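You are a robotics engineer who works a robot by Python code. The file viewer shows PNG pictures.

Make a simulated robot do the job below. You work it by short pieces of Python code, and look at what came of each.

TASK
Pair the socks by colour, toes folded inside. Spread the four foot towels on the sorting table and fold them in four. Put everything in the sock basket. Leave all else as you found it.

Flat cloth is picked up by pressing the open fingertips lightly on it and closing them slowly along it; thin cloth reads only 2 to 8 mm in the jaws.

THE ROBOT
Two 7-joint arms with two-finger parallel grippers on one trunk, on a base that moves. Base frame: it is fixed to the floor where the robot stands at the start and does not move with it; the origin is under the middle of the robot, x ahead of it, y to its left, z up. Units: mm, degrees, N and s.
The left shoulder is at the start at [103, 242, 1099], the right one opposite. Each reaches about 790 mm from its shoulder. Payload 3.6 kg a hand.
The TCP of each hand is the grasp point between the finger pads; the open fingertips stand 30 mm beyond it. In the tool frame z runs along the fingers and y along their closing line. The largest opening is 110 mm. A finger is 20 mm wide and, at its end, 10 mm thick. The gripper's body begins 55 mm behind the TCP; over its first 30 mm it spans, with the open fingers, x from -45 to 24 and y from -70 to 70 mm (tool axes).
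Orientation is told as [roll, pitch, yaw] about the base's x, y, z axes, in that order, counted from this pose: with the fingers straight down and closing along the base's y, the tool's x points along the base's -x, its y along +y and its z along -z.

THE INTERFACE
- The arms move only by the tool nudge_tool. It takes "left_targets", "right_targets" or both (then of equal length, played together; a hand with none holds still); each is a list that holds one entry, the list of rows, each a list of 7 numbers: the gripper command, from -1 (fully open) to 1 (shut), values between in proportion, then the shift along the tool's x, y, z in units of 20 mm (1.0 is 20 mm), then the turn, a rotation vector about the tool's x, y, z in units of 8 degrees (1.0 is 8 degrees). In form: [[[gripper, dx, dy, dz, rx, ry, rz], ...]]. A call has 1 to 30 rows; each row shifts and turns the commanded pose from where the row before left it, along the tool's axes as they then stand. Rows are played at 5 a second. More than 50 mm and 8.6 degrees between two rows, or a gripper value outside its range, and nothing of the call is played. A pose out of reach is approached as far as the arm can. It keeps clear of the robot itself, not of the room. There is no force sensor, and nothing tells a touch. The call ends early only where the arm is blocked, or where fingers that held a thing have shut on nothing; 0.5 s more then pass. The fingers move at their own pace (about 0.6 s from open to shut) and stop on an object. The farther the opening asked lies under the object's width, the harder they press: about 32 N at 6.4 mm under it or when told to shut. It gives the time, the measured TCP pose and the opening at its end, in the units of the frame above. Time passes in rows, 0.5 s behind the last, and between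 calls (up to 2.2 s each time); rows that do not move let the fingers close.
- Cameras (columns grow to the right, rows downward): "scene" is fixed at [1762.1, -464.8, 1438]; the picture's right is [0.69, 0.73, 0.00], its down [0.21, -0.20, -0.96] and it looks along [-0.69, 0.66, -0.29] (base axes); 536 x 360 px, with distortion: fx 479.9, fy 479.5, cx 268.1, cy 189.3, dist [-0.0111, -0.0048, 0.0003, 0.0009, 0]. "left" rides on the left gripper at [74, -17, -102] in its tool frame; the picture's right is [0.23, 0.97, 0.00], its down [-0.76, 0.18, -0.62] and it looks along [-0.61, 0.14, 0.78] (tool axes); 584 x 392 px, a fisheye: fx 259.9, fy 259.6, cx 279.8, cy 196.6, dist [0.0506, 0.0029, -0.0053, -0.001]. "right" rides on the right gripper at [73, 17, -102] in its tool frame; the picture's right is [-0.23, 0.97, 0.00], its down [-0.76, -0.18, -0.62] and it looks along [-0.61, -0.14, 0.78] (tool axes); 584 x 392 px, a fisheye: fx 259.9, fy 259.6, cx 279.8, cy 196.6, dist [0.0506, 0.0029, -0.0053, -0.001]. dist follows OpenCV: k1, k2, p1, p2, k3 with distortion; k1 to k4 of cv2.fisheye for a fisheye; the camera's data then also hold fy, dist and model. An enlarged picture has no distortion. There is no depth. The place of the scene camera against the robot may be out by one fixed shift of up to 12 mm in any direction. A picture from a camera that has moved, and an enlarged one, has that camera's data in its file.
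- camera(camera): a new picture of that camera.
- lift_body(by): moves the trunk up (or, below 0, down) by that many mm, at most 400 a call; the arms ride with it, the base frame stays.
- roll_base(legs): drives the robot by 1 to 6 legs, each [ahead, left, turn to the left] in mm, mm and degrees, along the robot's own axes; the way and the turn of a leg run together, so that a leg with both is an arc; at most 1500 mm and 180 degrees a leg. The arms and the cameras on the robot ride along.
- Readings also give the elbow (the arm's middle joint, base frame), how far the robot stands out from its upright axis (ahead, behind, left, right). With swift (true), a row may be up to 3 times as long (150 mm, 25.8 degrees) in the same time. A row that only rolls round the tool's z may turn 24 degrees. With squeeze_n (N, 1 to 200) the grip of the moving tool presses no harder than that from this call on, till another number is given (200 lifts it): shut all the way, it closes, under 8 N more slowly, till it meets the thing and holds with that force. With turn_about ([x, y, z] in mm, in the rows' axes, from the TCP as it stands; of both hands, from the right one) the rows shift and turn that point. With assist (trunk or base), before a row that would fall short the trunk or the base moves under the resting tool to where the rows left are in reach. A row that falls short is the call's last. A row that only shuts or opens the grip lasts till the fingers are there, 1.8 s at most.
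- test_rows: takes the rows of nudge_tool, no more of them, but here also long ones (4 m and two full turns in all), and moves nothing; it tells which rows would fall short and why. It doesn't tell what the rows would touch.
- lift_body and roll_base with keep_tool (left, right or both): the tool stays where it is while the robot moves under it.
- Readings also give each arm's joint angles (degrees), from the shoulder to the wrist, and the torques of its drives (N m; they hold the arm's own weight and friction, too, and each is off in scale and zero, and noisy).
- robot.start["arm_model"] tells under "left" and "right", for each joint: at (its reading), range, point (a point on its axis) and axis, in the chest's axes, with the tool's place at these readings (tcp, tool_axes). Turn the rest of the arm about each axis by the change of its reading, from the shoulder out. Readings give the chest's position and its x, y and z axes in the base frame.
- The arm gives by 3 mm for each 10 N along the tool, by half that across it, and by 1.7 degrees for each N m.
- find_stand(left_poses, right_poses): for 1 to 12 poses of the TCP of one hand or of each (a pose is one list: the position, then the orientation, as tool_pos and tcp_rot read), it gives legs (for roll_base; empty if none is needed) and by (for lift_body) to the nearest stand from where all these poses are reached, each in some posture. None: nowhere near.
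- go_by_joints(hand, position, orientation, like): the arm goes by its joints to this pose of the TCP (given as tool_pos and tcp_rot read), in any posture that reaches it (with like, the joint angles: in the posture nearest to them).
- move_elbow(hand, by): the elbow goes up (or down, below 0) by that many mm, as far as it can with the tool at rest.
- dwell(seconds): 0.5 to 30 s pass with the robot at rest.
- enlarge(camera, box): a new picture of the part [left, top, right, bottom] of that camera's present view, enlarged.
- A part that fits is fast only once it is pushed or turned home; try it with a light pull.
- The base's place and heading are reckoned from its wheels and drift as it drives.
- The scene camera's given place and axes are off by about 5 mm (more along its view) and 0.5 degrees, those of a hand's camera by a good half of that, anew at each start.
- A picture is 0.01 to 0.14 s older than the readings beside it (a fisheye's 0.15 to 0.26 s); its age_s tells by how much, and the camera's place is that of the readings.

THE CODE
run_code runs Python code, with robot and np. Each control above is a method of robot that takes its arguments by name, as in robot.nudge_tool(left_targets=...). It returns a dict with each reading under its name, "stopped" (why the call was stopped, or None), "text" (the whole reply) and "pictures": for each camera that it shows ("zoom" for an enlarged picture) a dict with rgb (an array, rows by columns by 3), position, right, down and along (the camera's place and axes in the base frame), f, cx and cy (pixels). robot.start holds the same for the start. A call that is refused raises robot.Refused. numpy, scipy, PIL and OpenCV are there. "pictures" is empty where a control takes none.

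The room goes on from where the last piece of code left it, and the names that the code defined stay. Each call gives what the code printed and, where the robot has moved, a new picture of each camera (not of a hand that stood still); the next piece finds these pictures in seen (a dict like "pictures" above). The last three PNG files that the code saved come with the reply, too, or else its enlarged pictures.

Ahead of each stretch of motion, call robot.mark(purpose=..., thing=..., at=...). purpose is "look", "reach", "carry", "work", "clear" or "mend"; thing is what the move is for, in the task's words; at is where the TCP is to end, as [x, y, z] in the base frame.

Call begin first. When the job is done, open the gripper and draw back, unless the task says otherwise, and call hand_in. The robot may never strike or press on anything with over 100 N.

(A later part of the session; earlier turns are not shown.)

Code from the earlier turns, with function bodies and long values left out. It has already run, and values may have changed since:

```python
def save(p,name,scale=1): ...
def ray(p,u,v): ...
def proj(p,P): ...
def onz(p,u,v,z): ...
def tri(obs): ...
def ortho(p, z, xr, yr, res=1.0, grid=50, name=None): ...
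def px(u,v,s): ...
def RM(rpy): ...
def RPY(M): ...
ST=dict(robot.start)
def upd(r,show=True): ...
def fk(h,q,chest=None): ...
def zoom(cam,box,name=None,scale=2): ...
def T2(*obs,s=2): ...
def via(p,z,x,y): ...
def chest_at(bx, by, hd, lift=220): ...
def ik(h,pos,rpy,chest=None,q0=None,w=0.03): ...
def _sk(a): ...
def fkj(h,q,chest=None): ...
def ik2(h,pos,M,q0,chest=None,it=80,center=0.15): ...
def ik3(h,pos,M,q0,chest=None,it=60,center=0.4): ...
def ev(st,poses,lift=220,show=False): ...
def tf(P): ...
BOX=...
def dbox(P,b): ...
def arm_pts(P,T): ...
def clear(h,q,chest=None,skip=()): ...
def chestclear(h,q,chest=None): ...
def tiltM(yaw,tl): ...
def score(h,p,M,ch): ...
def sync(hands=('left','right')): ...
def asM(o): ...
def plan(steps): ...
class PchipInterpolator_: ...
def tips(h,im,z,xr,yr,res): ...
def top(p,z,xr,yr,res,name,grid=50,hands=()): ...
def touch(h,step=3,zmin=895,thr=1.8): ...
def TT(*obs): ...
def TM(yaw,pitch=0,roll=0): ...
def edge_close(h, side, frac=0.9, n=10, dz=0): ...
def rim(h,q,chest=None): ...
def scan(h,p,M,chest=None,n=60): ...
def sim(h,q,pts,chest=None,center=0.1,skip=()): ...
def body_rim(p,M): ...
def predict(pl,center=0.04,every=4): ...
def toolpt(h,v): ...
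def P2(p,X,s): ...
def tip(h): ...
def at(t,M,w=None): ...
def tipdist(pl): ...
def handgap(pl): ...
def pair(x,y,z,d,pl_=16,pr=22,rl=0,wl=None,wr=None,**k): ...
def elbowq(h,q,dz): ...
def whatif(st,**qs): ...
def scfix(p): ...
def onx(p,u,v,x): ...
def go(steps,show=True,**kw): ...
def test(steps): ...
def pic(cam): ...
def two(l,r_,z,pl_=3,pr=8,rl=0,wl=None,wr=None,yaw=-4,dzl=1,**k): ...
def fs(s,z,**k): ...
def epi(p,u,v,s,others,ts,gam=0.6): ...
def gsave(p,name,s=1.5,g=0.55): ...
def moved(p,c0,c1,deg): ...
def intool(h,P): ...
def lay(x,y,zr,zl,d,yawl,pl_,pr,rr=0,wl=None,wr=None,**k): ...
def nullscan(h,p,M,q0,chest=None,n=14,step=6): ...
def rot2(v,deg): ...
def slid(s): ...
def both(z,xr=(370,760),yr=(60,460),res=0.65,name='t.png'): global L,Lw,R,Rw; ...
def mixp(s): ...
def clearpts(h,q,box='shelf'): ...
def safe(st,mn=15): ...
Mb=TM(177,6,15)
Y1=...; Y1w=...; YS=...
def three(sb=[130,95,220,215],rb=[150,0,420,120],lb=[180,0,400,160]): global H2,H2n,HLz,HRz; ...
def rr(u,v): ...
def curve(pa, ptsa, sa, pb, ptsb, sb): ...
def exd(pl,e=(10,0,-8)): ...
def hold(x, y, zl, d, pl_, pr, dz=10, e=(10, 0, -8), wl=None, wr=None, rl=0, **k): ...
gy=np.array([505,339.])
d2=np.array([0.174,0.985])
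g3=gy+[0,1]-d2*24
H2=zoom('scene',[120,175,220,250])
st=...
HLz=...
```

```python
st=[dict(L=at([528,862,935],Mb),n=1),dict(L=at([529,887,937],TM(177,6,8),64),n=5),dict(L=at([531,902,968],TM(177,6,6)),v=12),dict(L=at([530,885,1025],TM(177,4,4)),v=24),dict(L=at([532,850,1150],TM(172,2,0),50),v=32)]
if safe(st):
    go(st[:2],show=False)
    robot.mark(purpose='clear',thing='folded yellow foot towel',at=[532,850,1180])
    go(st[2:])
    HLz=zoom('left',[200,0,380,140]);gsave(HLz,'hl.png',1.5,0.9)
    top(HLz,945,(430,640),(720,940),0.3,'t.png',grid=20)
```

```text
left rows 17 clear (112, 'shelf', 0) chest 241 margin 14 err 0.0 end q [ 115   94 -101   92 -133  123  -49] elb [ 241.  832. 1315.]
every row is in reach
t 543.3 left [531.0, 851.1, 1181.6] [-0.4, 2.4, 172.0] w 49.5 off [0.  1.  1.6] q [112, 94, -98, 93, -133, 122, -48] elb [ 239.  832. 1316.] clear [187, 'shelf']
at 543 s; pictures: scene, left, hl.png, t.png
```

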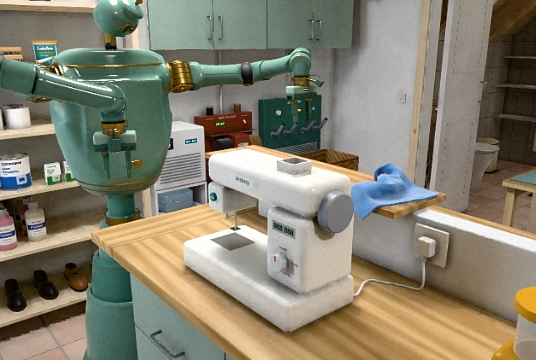

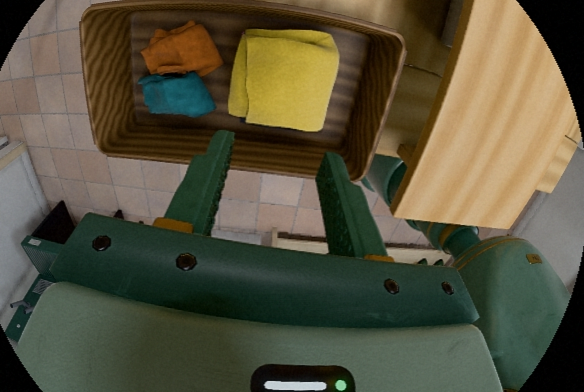

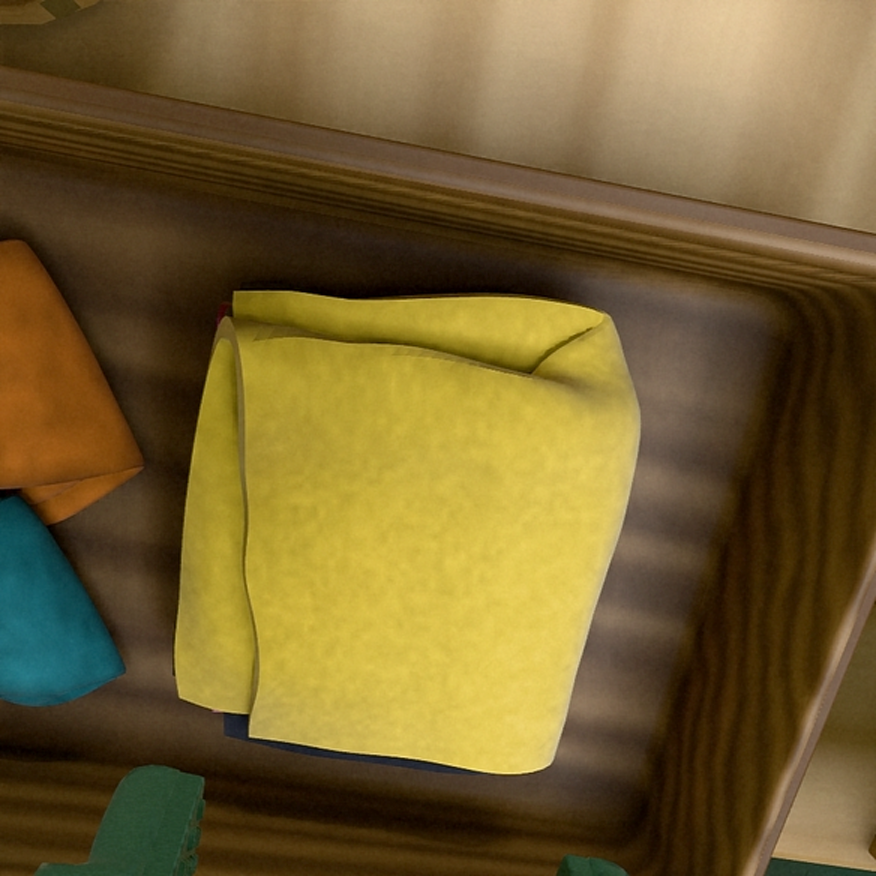

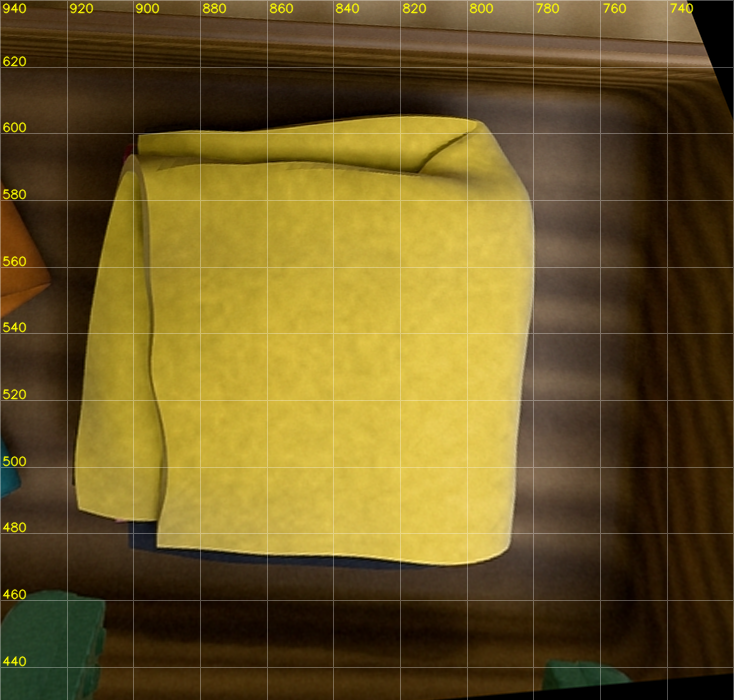

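```python
top(Y1w,1072,(1000,1300),(400,700),0.35,'t.png')
YSn=scfix(YS)
print('far corner',TT((Y1w,447,85,1.6),(YSn,1010,418,2)))
print('roll corner',[onz(Y1,*px(514,162,1.6),z).round() for z in (1070,1085,1100)],TT((Y1,514,162,1.6),(YSn,572,332,2)))
print('near right',[onz(Y1,*px(800,245,1.6),z).round() for z in (1070,1085)])
print('mid',[onz(Y1,*px(740,150,1.6),z).round() for z in (1075,1095)])
print(ST['chest position'],ST['chest axes'],{k:v for k,v in ST.items() if 'base' in k or 'stand' in k or 'robot' in k})
print(robot.find_stand(left_poses=[list(at([1090,520,1085],TM(180,50,0))[0])+[0,50,180]])['text'])
```

```text
far corner (array([1218.1,  640.1, 1066.3]), [1.1, 1.1])
roll corner [array([1053.,  598., 1070.]), array([1038.,  598., 1085.]), array([1023.,  597., 1100.])] (array([1050. ,  597.7, 1072.6]), [0.5, 0.5])
near right [array([1053.,  473., 1070.]), array([1039.,  479., 1085.])]
mid [array([1079.,  507., 1075.]), array([1057.,  513., 1095.])]
[180.1, 279.9, 1318.1] [[0.9968, -0.0566, -0.0559], [0.0566, 0.9984, -0.0002], [0.0558, -0.003, 0.9984]] {'robot x, y, heading': [156.2, 281.6, -3.3], 'stands out': [440.0, 330.0, 650.0, 480.0]}
legs: [[150.0, 0.0, 0.0], [0.0, 0.0, -15.0]]
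by: -100.0
at 543 s; pictures: scene, t.png
```

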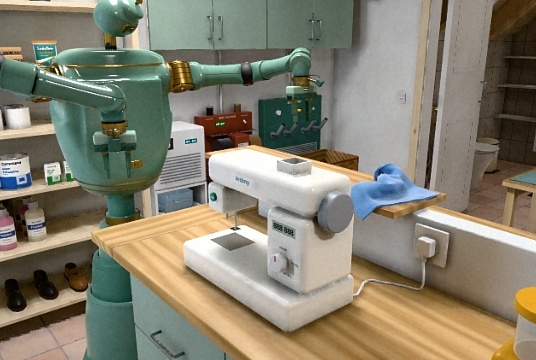

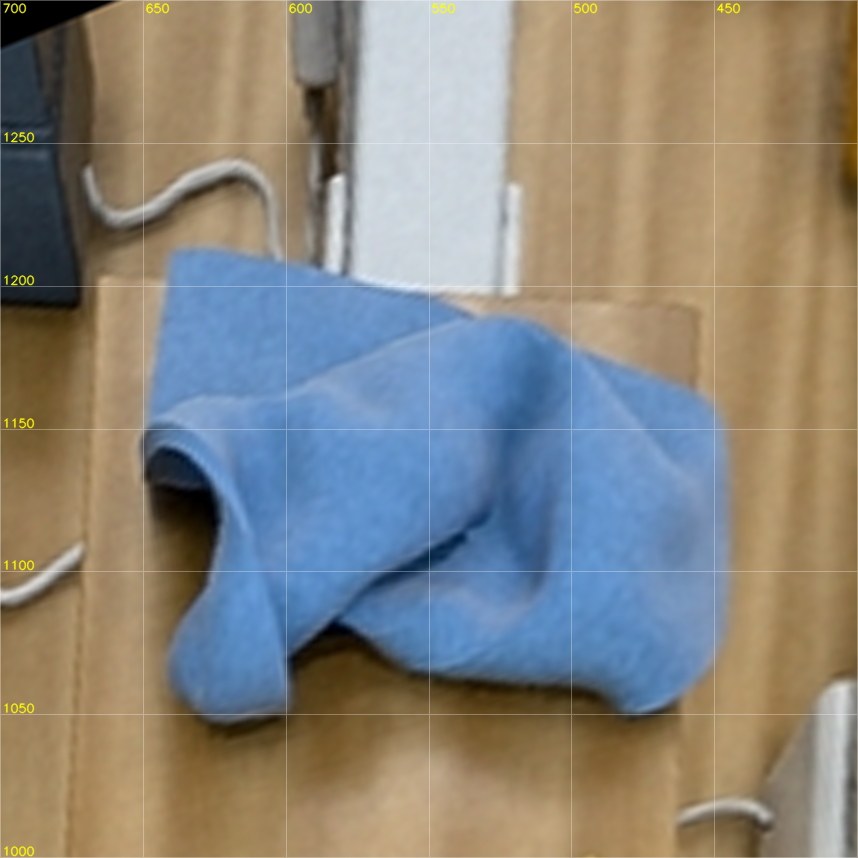

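```python
q0=np.array(ST['left_joint angles']);qr=np.array(ST['right_joint angles'])
for turn in (-15,-30,-45,-50,-55):
    ch=chest_at(156.2,281.6,-3.3+turn,216)
    P,T,_=fkj('left',q0,ch);Pr,_,_=fkj('right',qr,ch)
    print(turn,'sh',P[1].round(),'L tcp',P[7].round(),clear('left',q0,ch),'R',Pr[7].round(),Pr[3].round(),clear('right',qr,ch))
    if turn<=-45:
        for pt in (40,46,52):
            M=TM(184,pt,0);q,e,mg,P=ik3('left',at([1088,515,1080],M)[0],M,q0,ch,it=80,center=0.02);print('    ',pt,round(e,1),round(mg),q.round(),np.linalg.norm(P[5]-P[1]).round(),P[3].round())
```

```text
-15 sh [ 274.  497. 1318.] L tcp [ 666.  735. 1182.] (159.5654260734931, 'shelf') R [ 448.   37. 1093.] [ 312. -204. 1373.] (263.6257362114411, 'table')
-30 sh [ 325.  460. 1318.] L tcp [ 766.  587. 1182.] (159.4646842308905, 'shelf') R [ 375.  -30. 1093.] [ 181. -228. 1373.] (274.9945277507487, 'table')
-45 sh [ 366.  410. 1318.] L tcp [ 824.  419. 1182.] (83.17350029552907, 'head') R [ 287.  -76. 1093.] [  48. -217. 1373.] (299.87313356198194, 'table')
     40 0.0 30 [  91.   72. -111.   32.  -93.   44.    5.] 593.0 [ 662.  509. 1302.]
     46 0.0 30 [  95.   77. -117.   44. -103.   35.   23.] 579.0 [ 652.  536. 1308.]
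     52 0.0 26 [  97.   80. -121.   51. -119.   28.   43.] 567.0 [ 645.  551. 1308.]
-50 sh [ 376.  391. 1318.] L tcp [ 833.  360. 1182.] (59.328818449182165, 'head') R [ 255.  -86. 1093.] [   5. -206. 1373.] (312.1857846415588, 'table')
     40 0.0 26 [  99.   81. -121.   38.  -92.   43.    7.] 586.0 [ 664.  514. 1311.]
     46 0.0 21 [ 105.   86. -126.   48. -105.   35.   24.] 572.0 [ 653.  537. 1311.]
     52 0.0 16 [ 109.   89. -131.   55. -122.   29.   43.] 560.0 [ 645.  552. 1307.]
-55 sh [ 385.  371. 1318.] L tcp [ 838.  301. 1182.] (56.78825601908852, 'head') R [ 223.  -94. 1093.] [ -37. -191. 1373.] (326.491686916036, 'table')
     40 0.0 15 [ 115.   90. -132.   41.  -98.   44.    7.] 582.0 [ 664.  514. 1307.]
     46 0.0 12 [ 125.   97. -135.   50. -116.   40.   19.] 568.0 [ 649.  538. 1292.]
     52 0.0 10 [ 133.  102. -137.   57. -132.   38.   29.] 556.0 [ 635.  553. 1271.]
at 543 s; pictures: none, as the robot has not moved
```

```python
robot.mark(purpose='reach',thing='blue foot towel',at=[1066,515,1101])
r=upd(robot.roll_base(legs=[[0,0,-45]]));sync()
print(r['robot x, y, heading'],r['chest position'])
Bw=zoom('left',[0,0,584,20],'bw.png',1.5)
```

```text
t 545.6 stopped: None
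  left [820.5, 441.9, 1181.2] [-0.5, 2.3, 128.8] w 49.5 elb [595.1, 628.0, 1315.9] q [112, 94, -98, 93, -133, 122, -48]
  right [299.8, -71.2, 1092.2] [-0.1, 3.4, -73.3] w 45.8 elb [65.0, -218.0, 1373.2] q [108, 38, -114, 123, -109, 84, -96]
[161.7, 280.2, -46.5] [173.7, 265.9, 1318.3]
at 546 s; pictures: scene, right, left, bw.png
```

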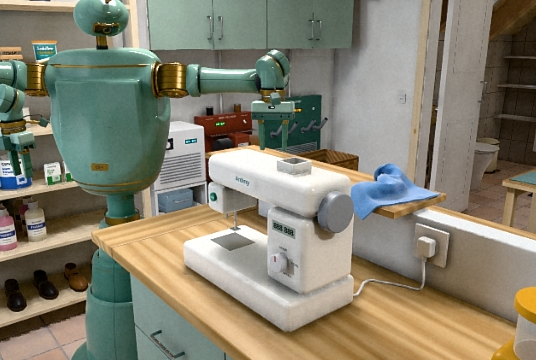

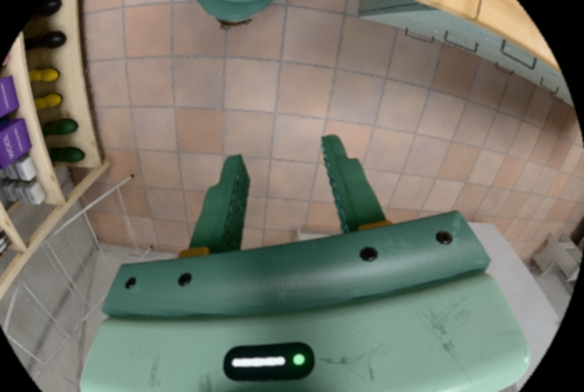

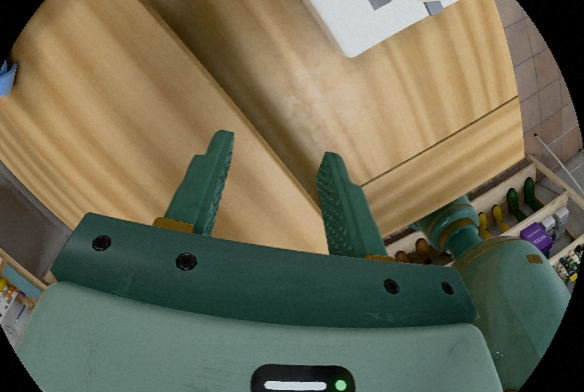

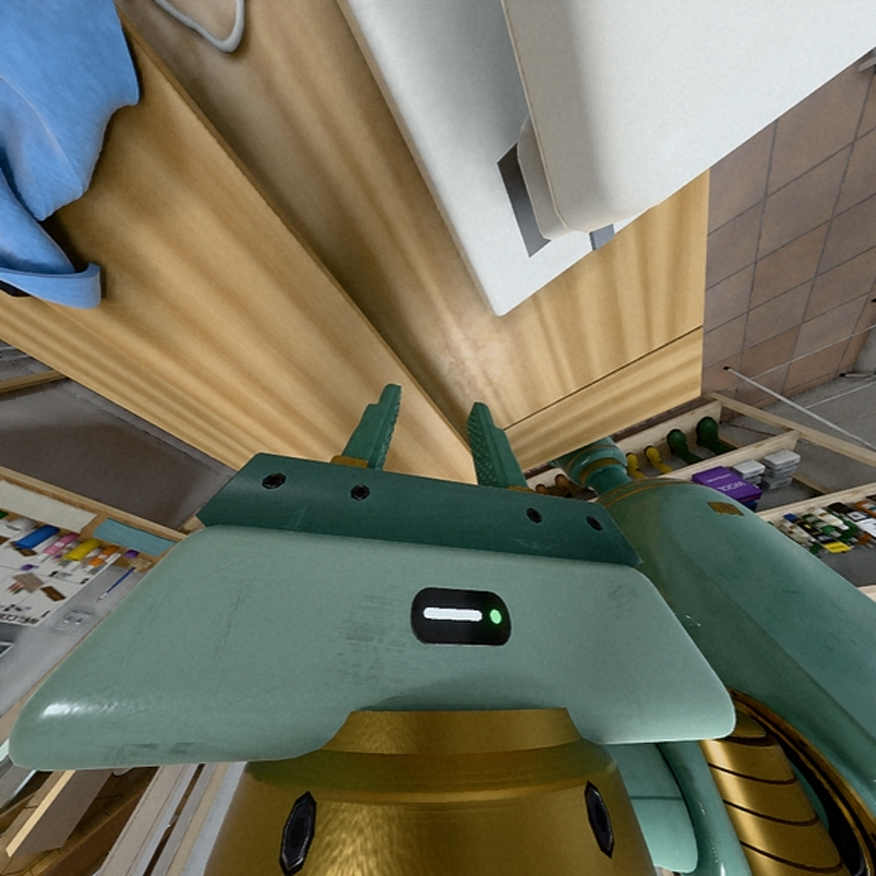

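```python
st=[dict(L=at([950,490,1165],TM(160,26,0),46),v=34),dict(L=at([1050,522,1150],TM(184,50,0),44),v=28)]
if safe(st):
    go(st)
    B1=zoom('left',[120,0,440,200],'b1.png',1.6)
    top(B1,1072,(1000,1260),(410,690),0.32,'t.png',hands=('left',))
```

```text
left rows 11 clear (70, 'towels', 11) chest 241 margin 29 err 0.0 end q [ 109   89 -111   69 -135   51   32] elb [ 611.  609. 1316.]
every row is in reach
t 548.8 left [1026.9, 520.6, 1169.1] [0.1, 49.8, -176.1] w 43.5 off [-0.2  0.2 -0.2] q [104, 89, -106, 69, -134, 51, 31] elb [ 610.  610. 1316.] clear [72, 'towels']
at 549 s; pictures: scene, left, b1.png, t.png
```

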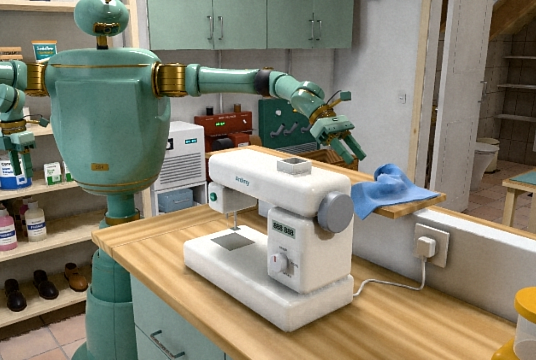

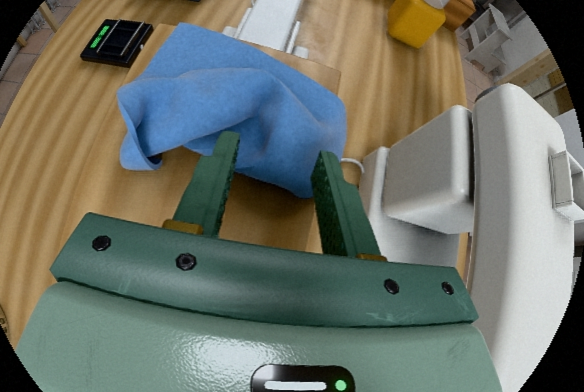

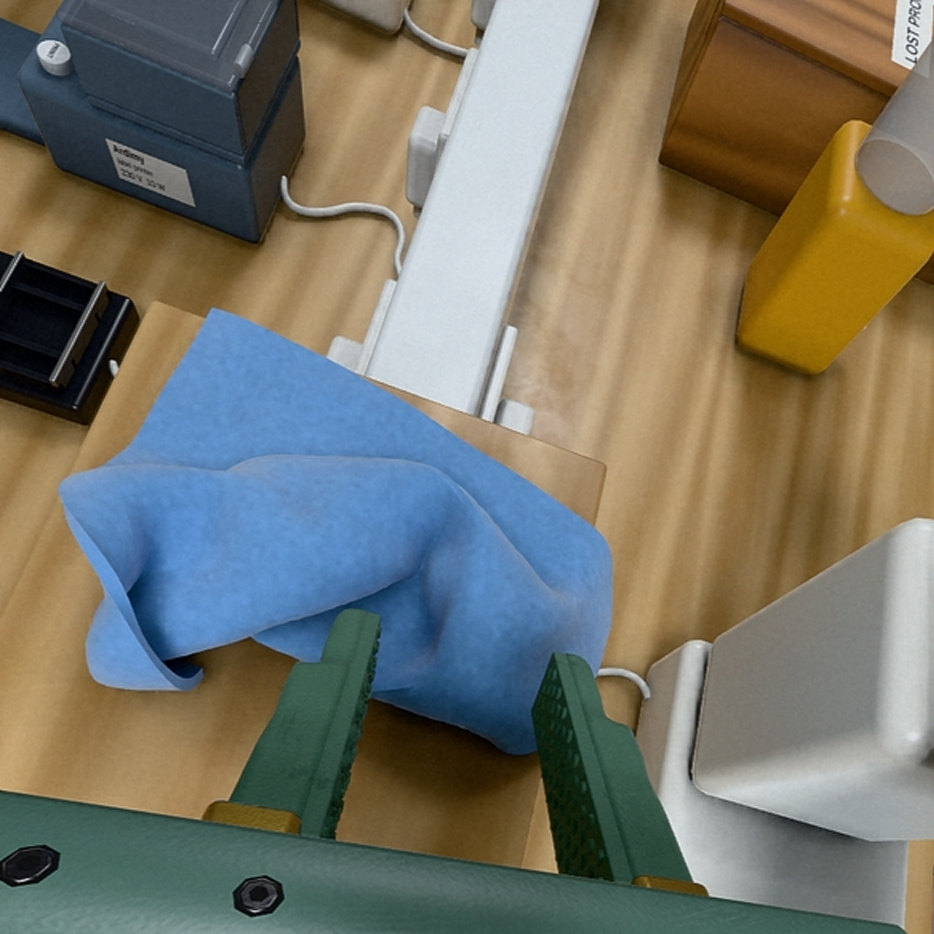

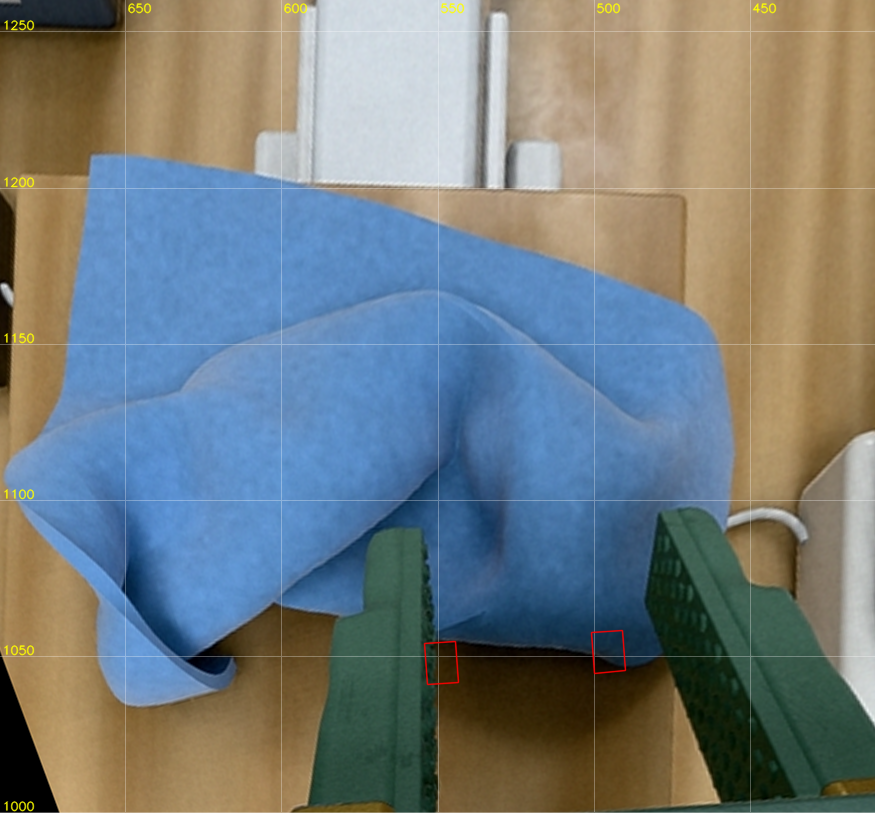

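```python
st=[dict(L=at([1080,540,1110],TM(184,48,0),44),v=20),dict(L=at([1086,544,1082],TM(184,46,0),44),v=10)]
st2=[dict(L=at([950,552,1080.5],TM(180,32,0)),v=22),dict(L=at([810,560,1078.5],TM(175,16,0)),v=24),dict(L=at([680,566,1076],TM(170,4,0)),v=24)]
BOX['towels']=([2000,425,1070],[2001,645,1135])
if safe(st+st2):
    go(st)
    B2=zoom('left',[120,0,440,260],'b2.png',1.4)
```

```text
left rows 24 clear (48, 'shelf', 6) chest 215 margin 17 err 0.0 end q [  88  130  -93  123 -122   95    1] elb [ 424.  726. 1331.]
every row is in reach
t 550.5 left [1064.5, 542.1, 1104.3] [0.2, 46.3, -175.8] w 43.5 off [ 0.  -0.4  1.5] q [92, 76, -114, 41, -99, 35, 17] elb [ 647.  549. 1306.] clear [50, 'shelf']
at 550 s; pictures: scene, left, b2.png
```

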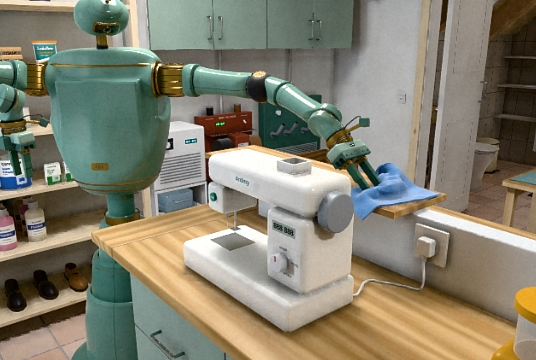

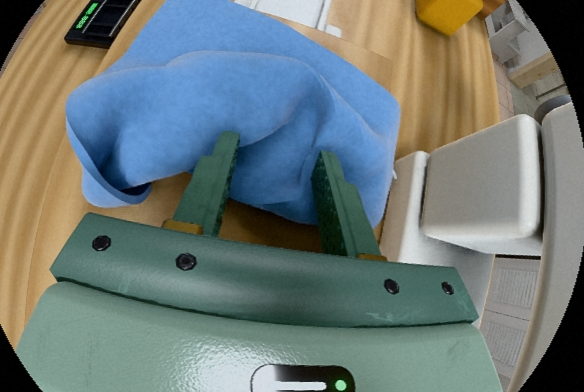

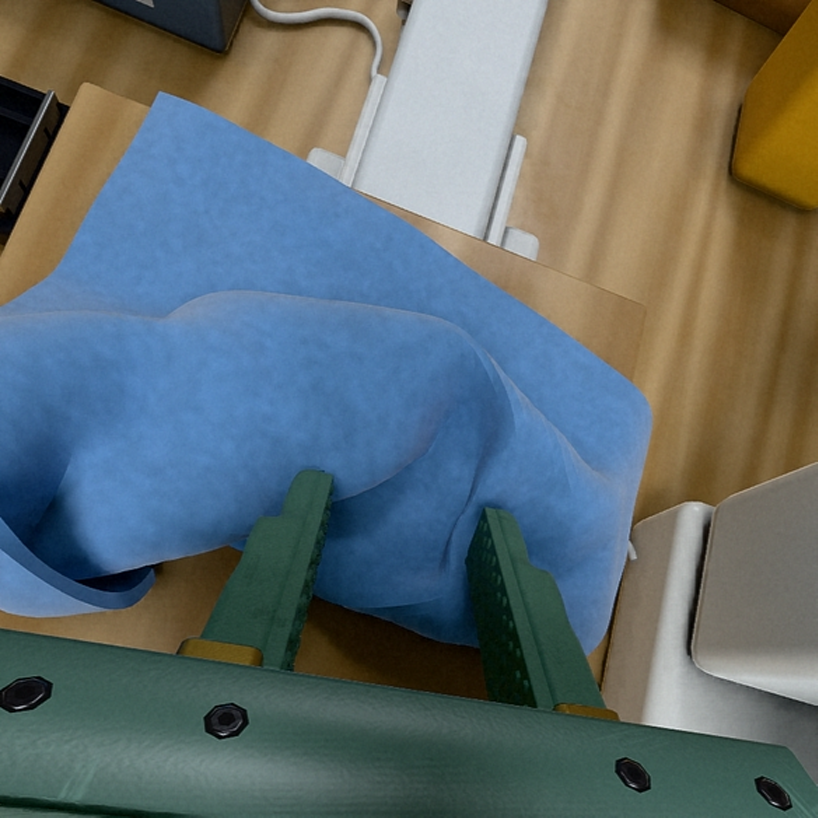

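```python
robot.mark(purpose='work',thing='blue foot towel',at=[680,566,1106])
go([dict(L=at([1082,544,1078],TM(184,46,0)),n=2),dict(L=at([960,551,1076.5],TM(180,33,0)),v=20)])
B2=zoom('left',[0,0,584,20],'b2.png',1.4)
```

```text
t 552.5 left [943.9, 551.4, 1103.6] [-0.1, 33.3, 179.8] w 43.5 off [0.2 0.4 1.9] q [106, 100, -110, 80, -125, 62, 16] elb [ 571.  652. 1302.] clear [63, 'shelf']
at 553 s; pictures: scene, left, b2.png
```

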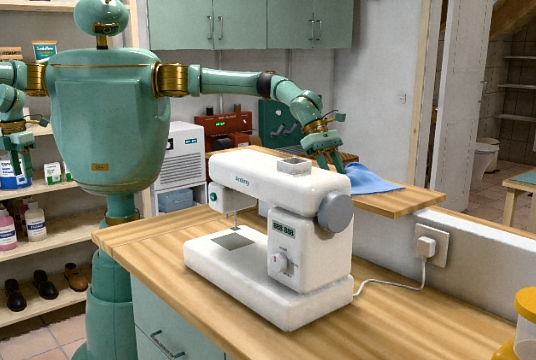

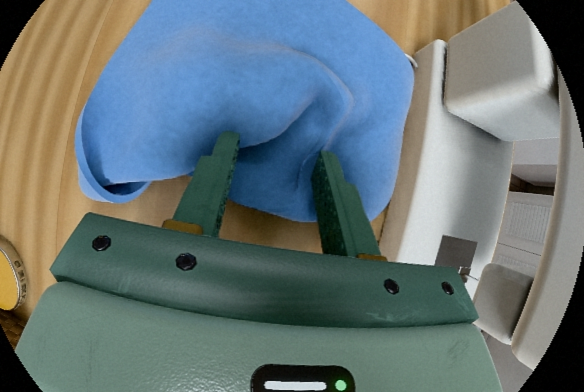

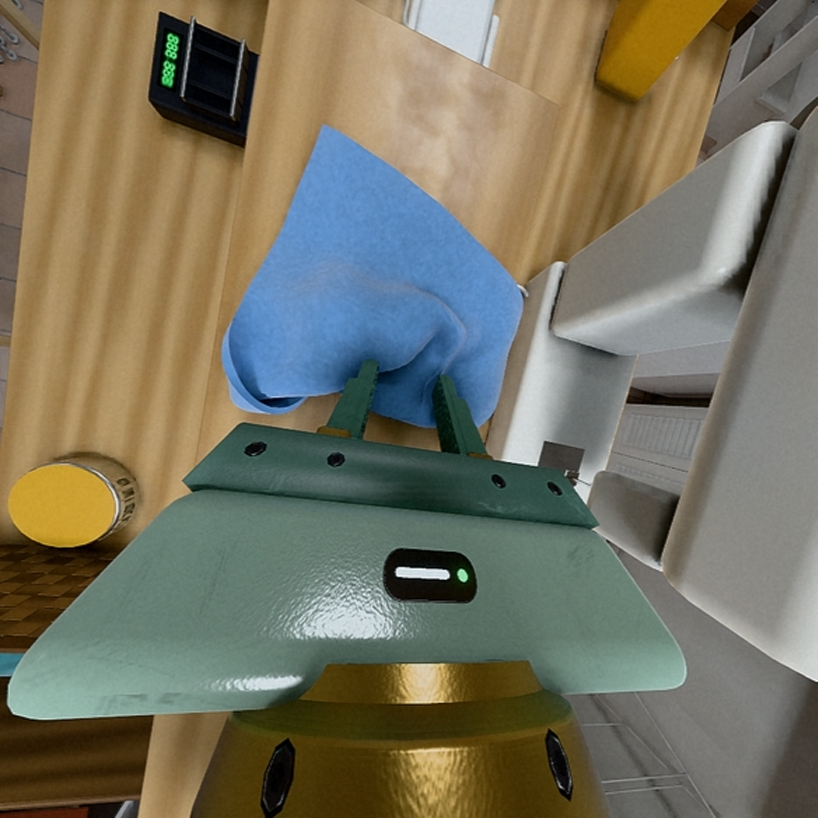

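```python
st=[dict(L=at([820,560,1075.5],TM(174,18,0)),v=24),dict(L=at([665,570,1074.5],TM(168,6,0)),v=24),dict(L=at([675,574,1115],TM(165,6,0)),v=20),dict(L=at([790,630,1160],TM(140,4,0),43),v=30)]
if safe(st):
    go(st[:2])
    robot.mark(purpose='reach',thing='corner of the blue foot towel',at=[835,640,1098])
    go(st[2:])
    B2=zoom('left',[0,0,584,20],'b2.png',1.4)
    top(B2,1071,(580,900),(440,730),0.35,'t.png',hands=('left',))
```

```text
left rows 21 clear (60, 'shelf', 0) chest 209 margin 12 err 0.0 end q [  73  118  -71   87 -113  106  -56] elb [ 495.  697. 1369.]
every row is in reach
t 555.6 left [662.7, 570.9, 1107.2] [-0.3, 6.5, 167.9] w 43.5 off [0.8 0.2 2.9] q [92, 135, -94, 127, -125, 96, -2] elb [ 398.  730. 1318.] clear [84, 'shelf']
t 558.2 left [788.7, 632.2, 1191.0] [-0.1, 4.2, 140.1] w 43.5 off [0.3 0.9 1.1] q [75, 118, -72, 87, -114, 107, -57] elb [ 494.  699. 1365.] clear [168, 'shelf']
at 558 s; pictures: scene, left, b2.png, t.png
```

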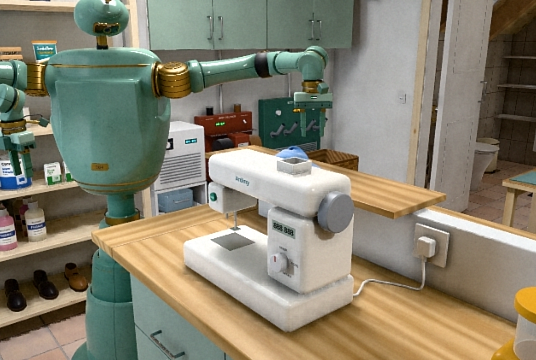

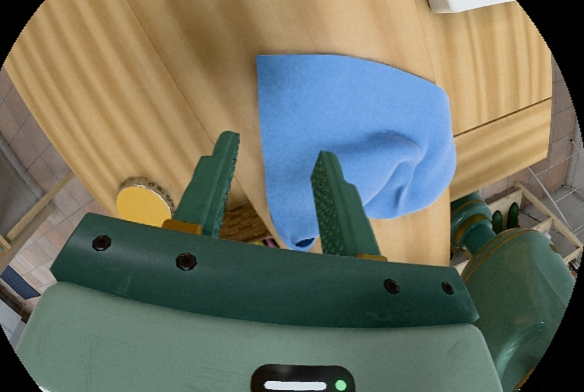

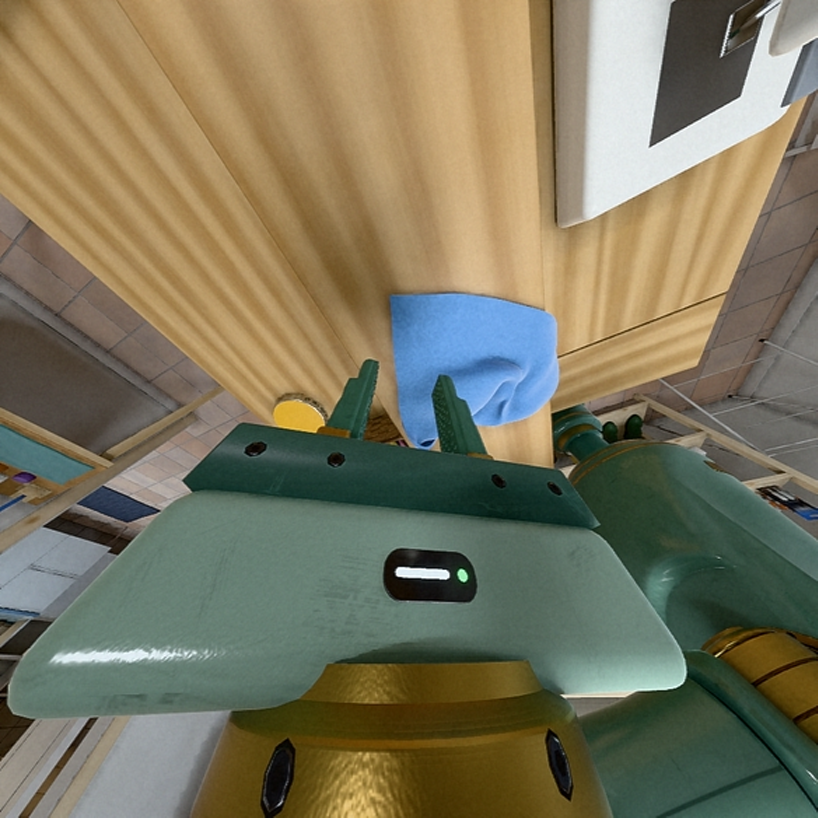

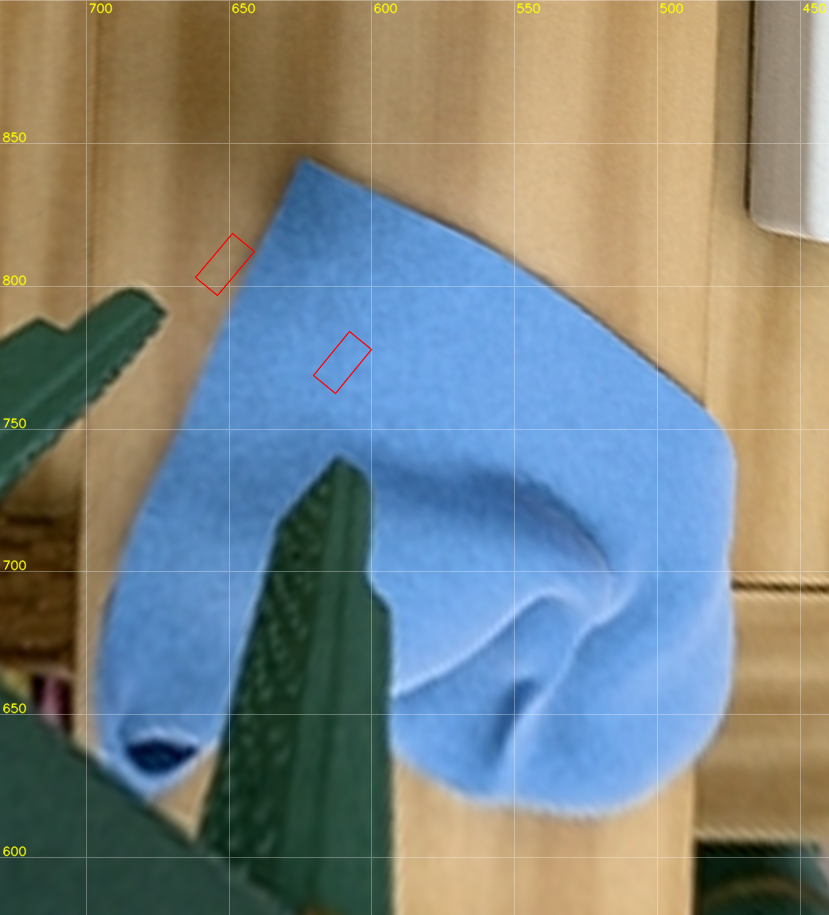

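```python
L=pic('left');save(L,'l.png',1.5)
Lz=zoom('left',[0,0,584,20])
top(L,1071,(600,900),(460,740),0.4,'t.png',hands=('left',))
S=pic('scene');save(S,'s.png',2)
```

```text
at 558 s; pictures: l.png, t.png, s.png
```

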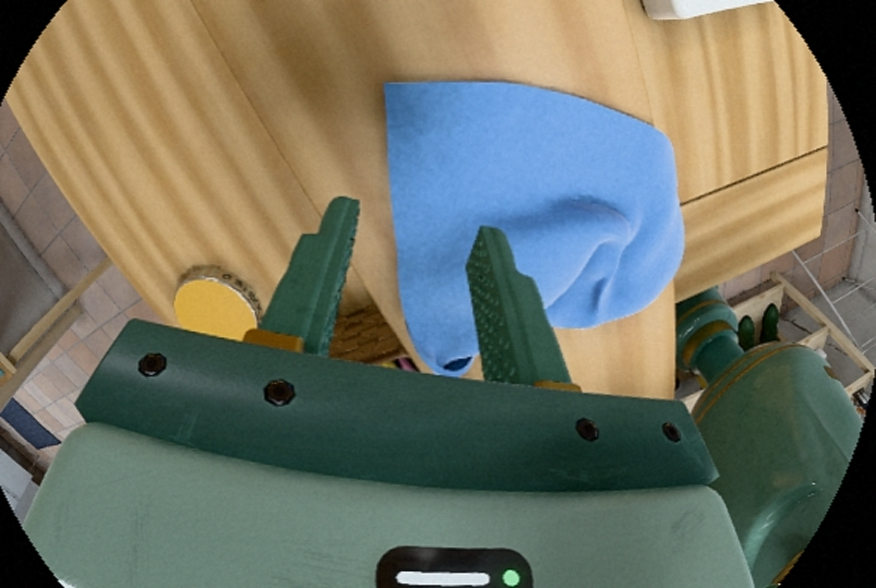

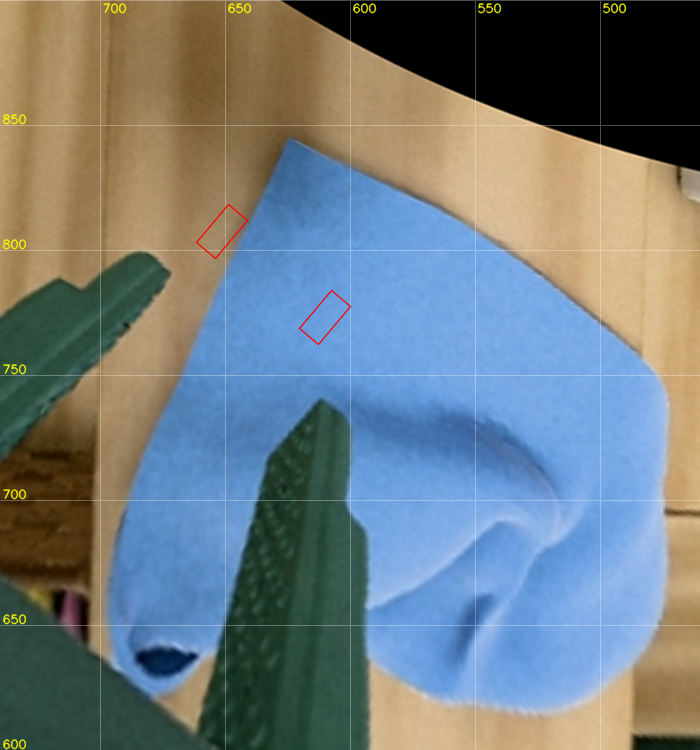

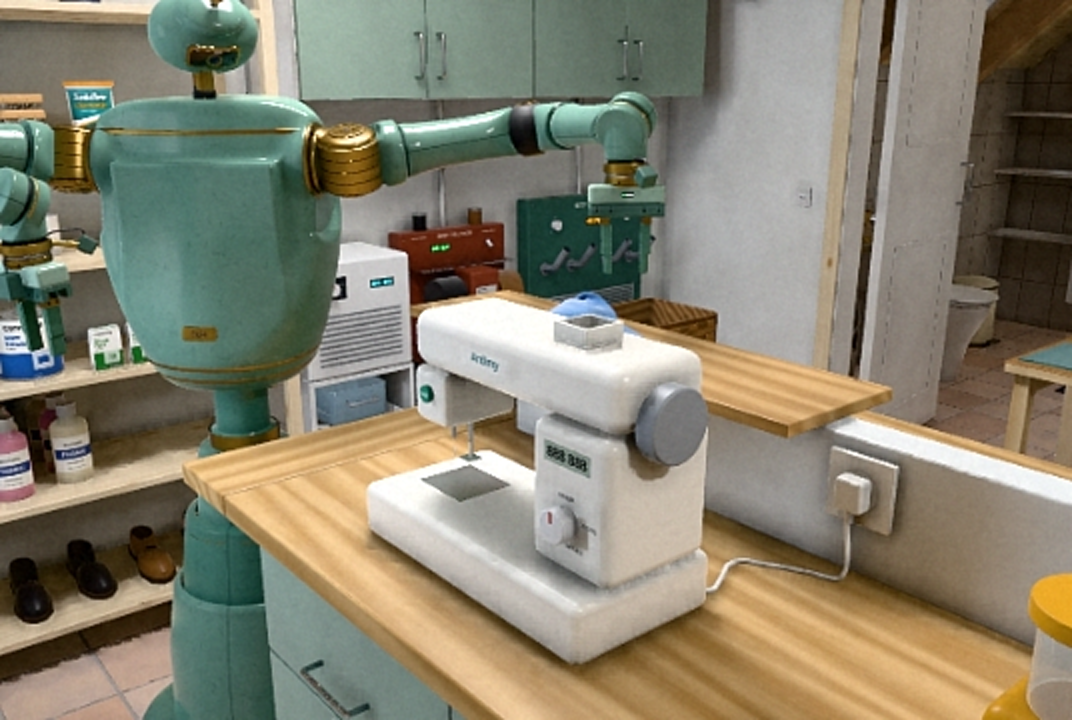

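```python
robot.mark(purpose='reach',thing='corner of the blue foot towel',at=[835,620,1096])
st=[dict(L=at([828,622,1115],TM(114,0,1),42),v=22),dict(L=at([835,620,1084],TM(110,0,1),42),v=14)]
if safe(st,mn=5):
    go(st)
    L=pic('left');save(L,'l.png',1.5)
    top(L,1071,(760,900),(540,700),0.2,'t.png',grid=20,hands=('left',))
```

```text
left rows 7 clear (91, 'shelf', 7) chest 227 margin 29 err 0.0 end q [  69  105  -78   73 -111   98  -86] elb [ 555.  664. 1344.]
every row is in reach
t 560.1 left [835.9, 621.1, 1114.6] [1.0, -0.1, 110.0] w 43.5 off [0.4 0.9 0.6] q [67, 105, -76, 73, -109, 98, -86] elb [ 555.  664. 1347.] clear [92, 'shelf']
at 560 s; pictures: scene, left, l.png, t.png
```

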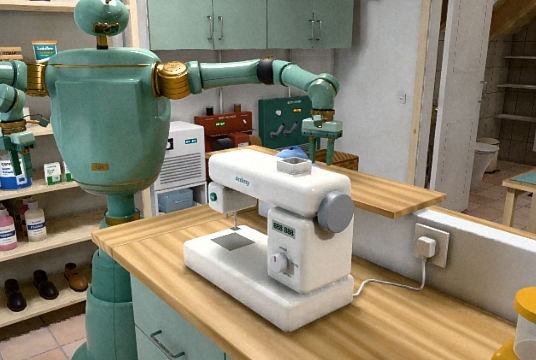

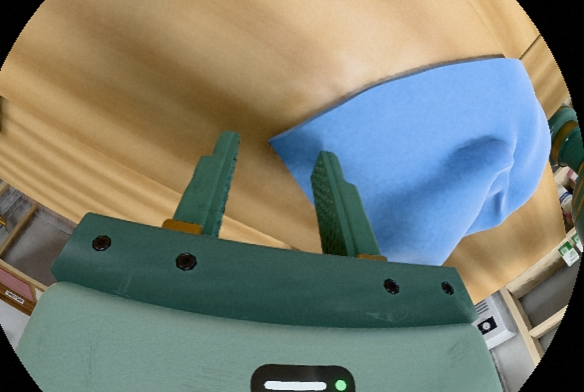

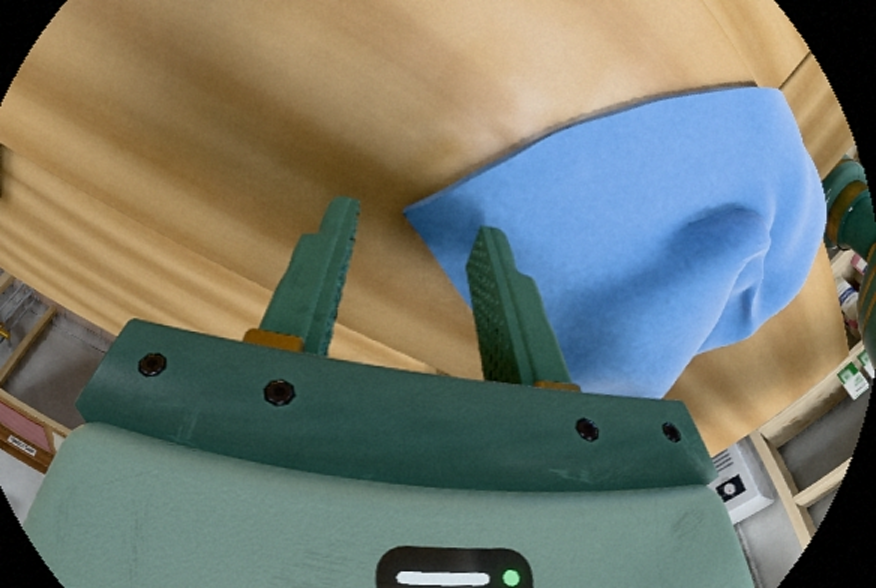

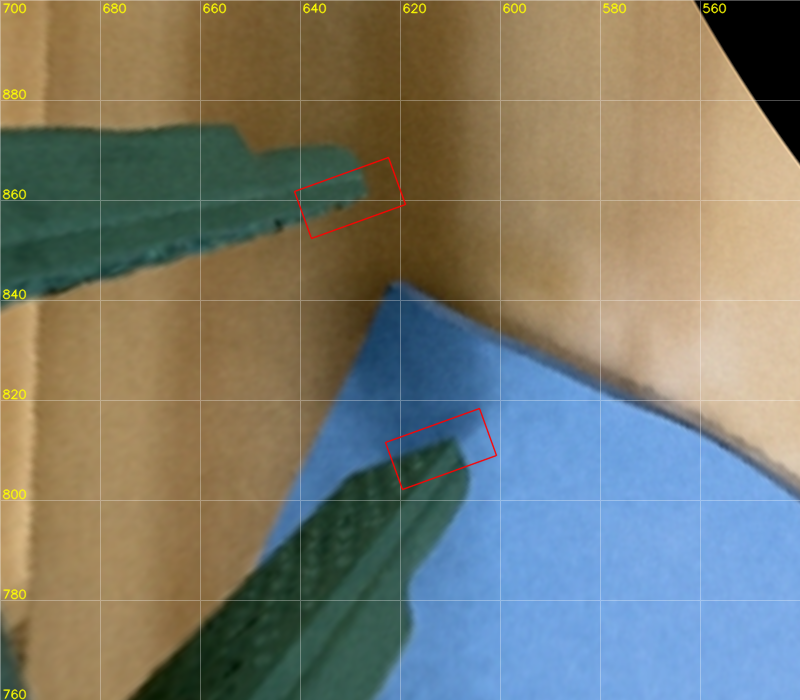

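```python
st=[dict(L=at([834.5,618,1066.5],TM(109,0,1),42),v=7)]
go(st)
print(ST['left_joint torques'])
L=pic('left');save(L,'l.png',1.5)
top(L,1071,(760,900),(540,700),0.2,'t.png',grid=20,hands=('left',))
```

```text
t 561.2 left [835.8, 619.1, 1099.6] [1.1, -0.1, 109.3] w 43.5 off [0.8 0.9 3.1] q [70, 104, -81, 72, -109, 96, -86] elb [ 557.  663. 1340.] clear [77, 'shelf']
[1.24, 3.44, 4.5, -0.86, 0.08, -0.14, -0.06]
at 561 s; pictures: scene, left, l.png, t.png
```

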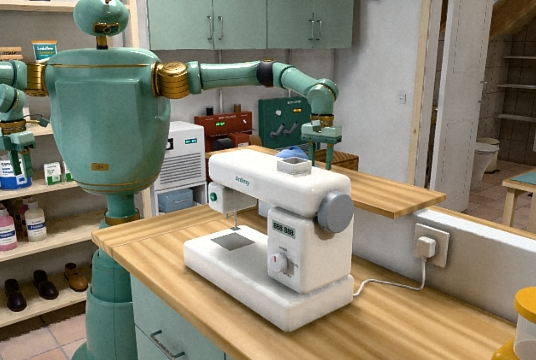

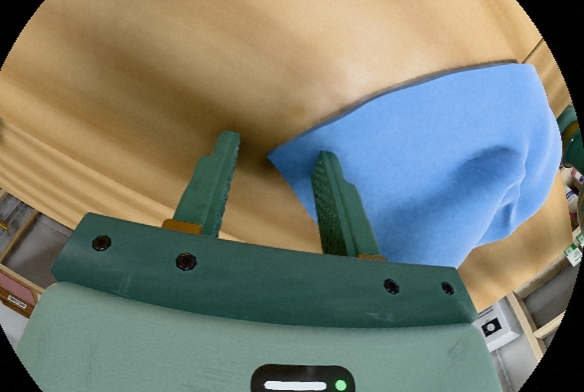

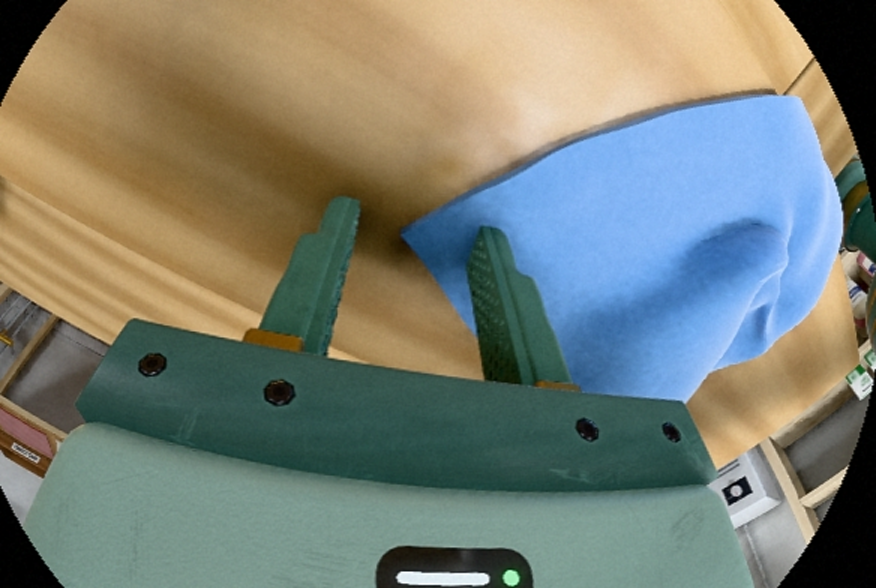

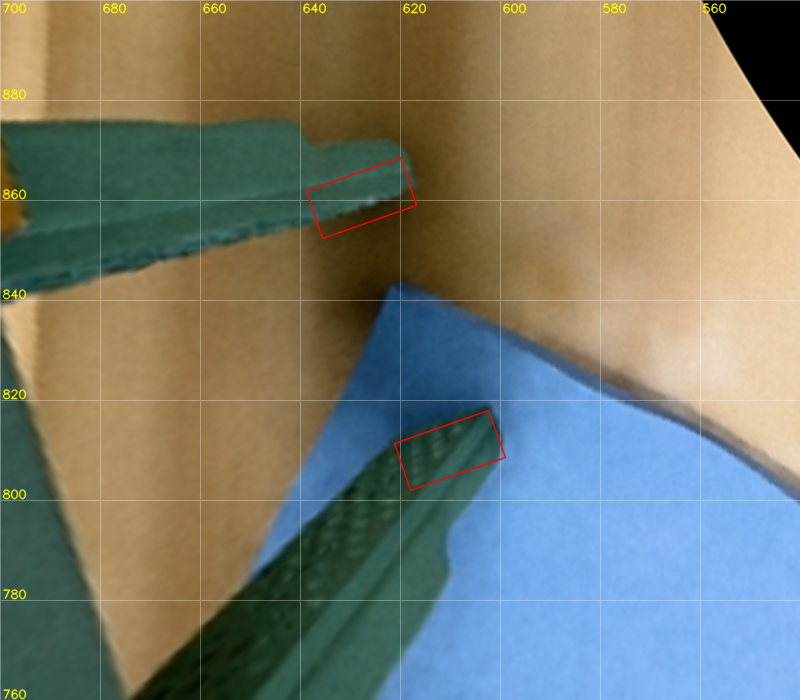

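```python
go([dict(L=edge_close('left',-1),n=9),dict(L=(None,None,0),n=2)])
L=pic('left');save(L,'l.png',1.5)
Lz=zoom('left',[200,80,360,220],'lz.png',1.5)
```

```text
t 564.0 left [818.3, 612.8, 1099.9] [0.7, 0.2, 109.2] w 2.3 off [1.2 0.8 3.4] q [71, 108, -82, 79, -108, 94, -81] elb [ 543.  673. 1347.] clear [78, 'shelf']
at 564 s; pictures: scene, left, l.png, lz.png
```

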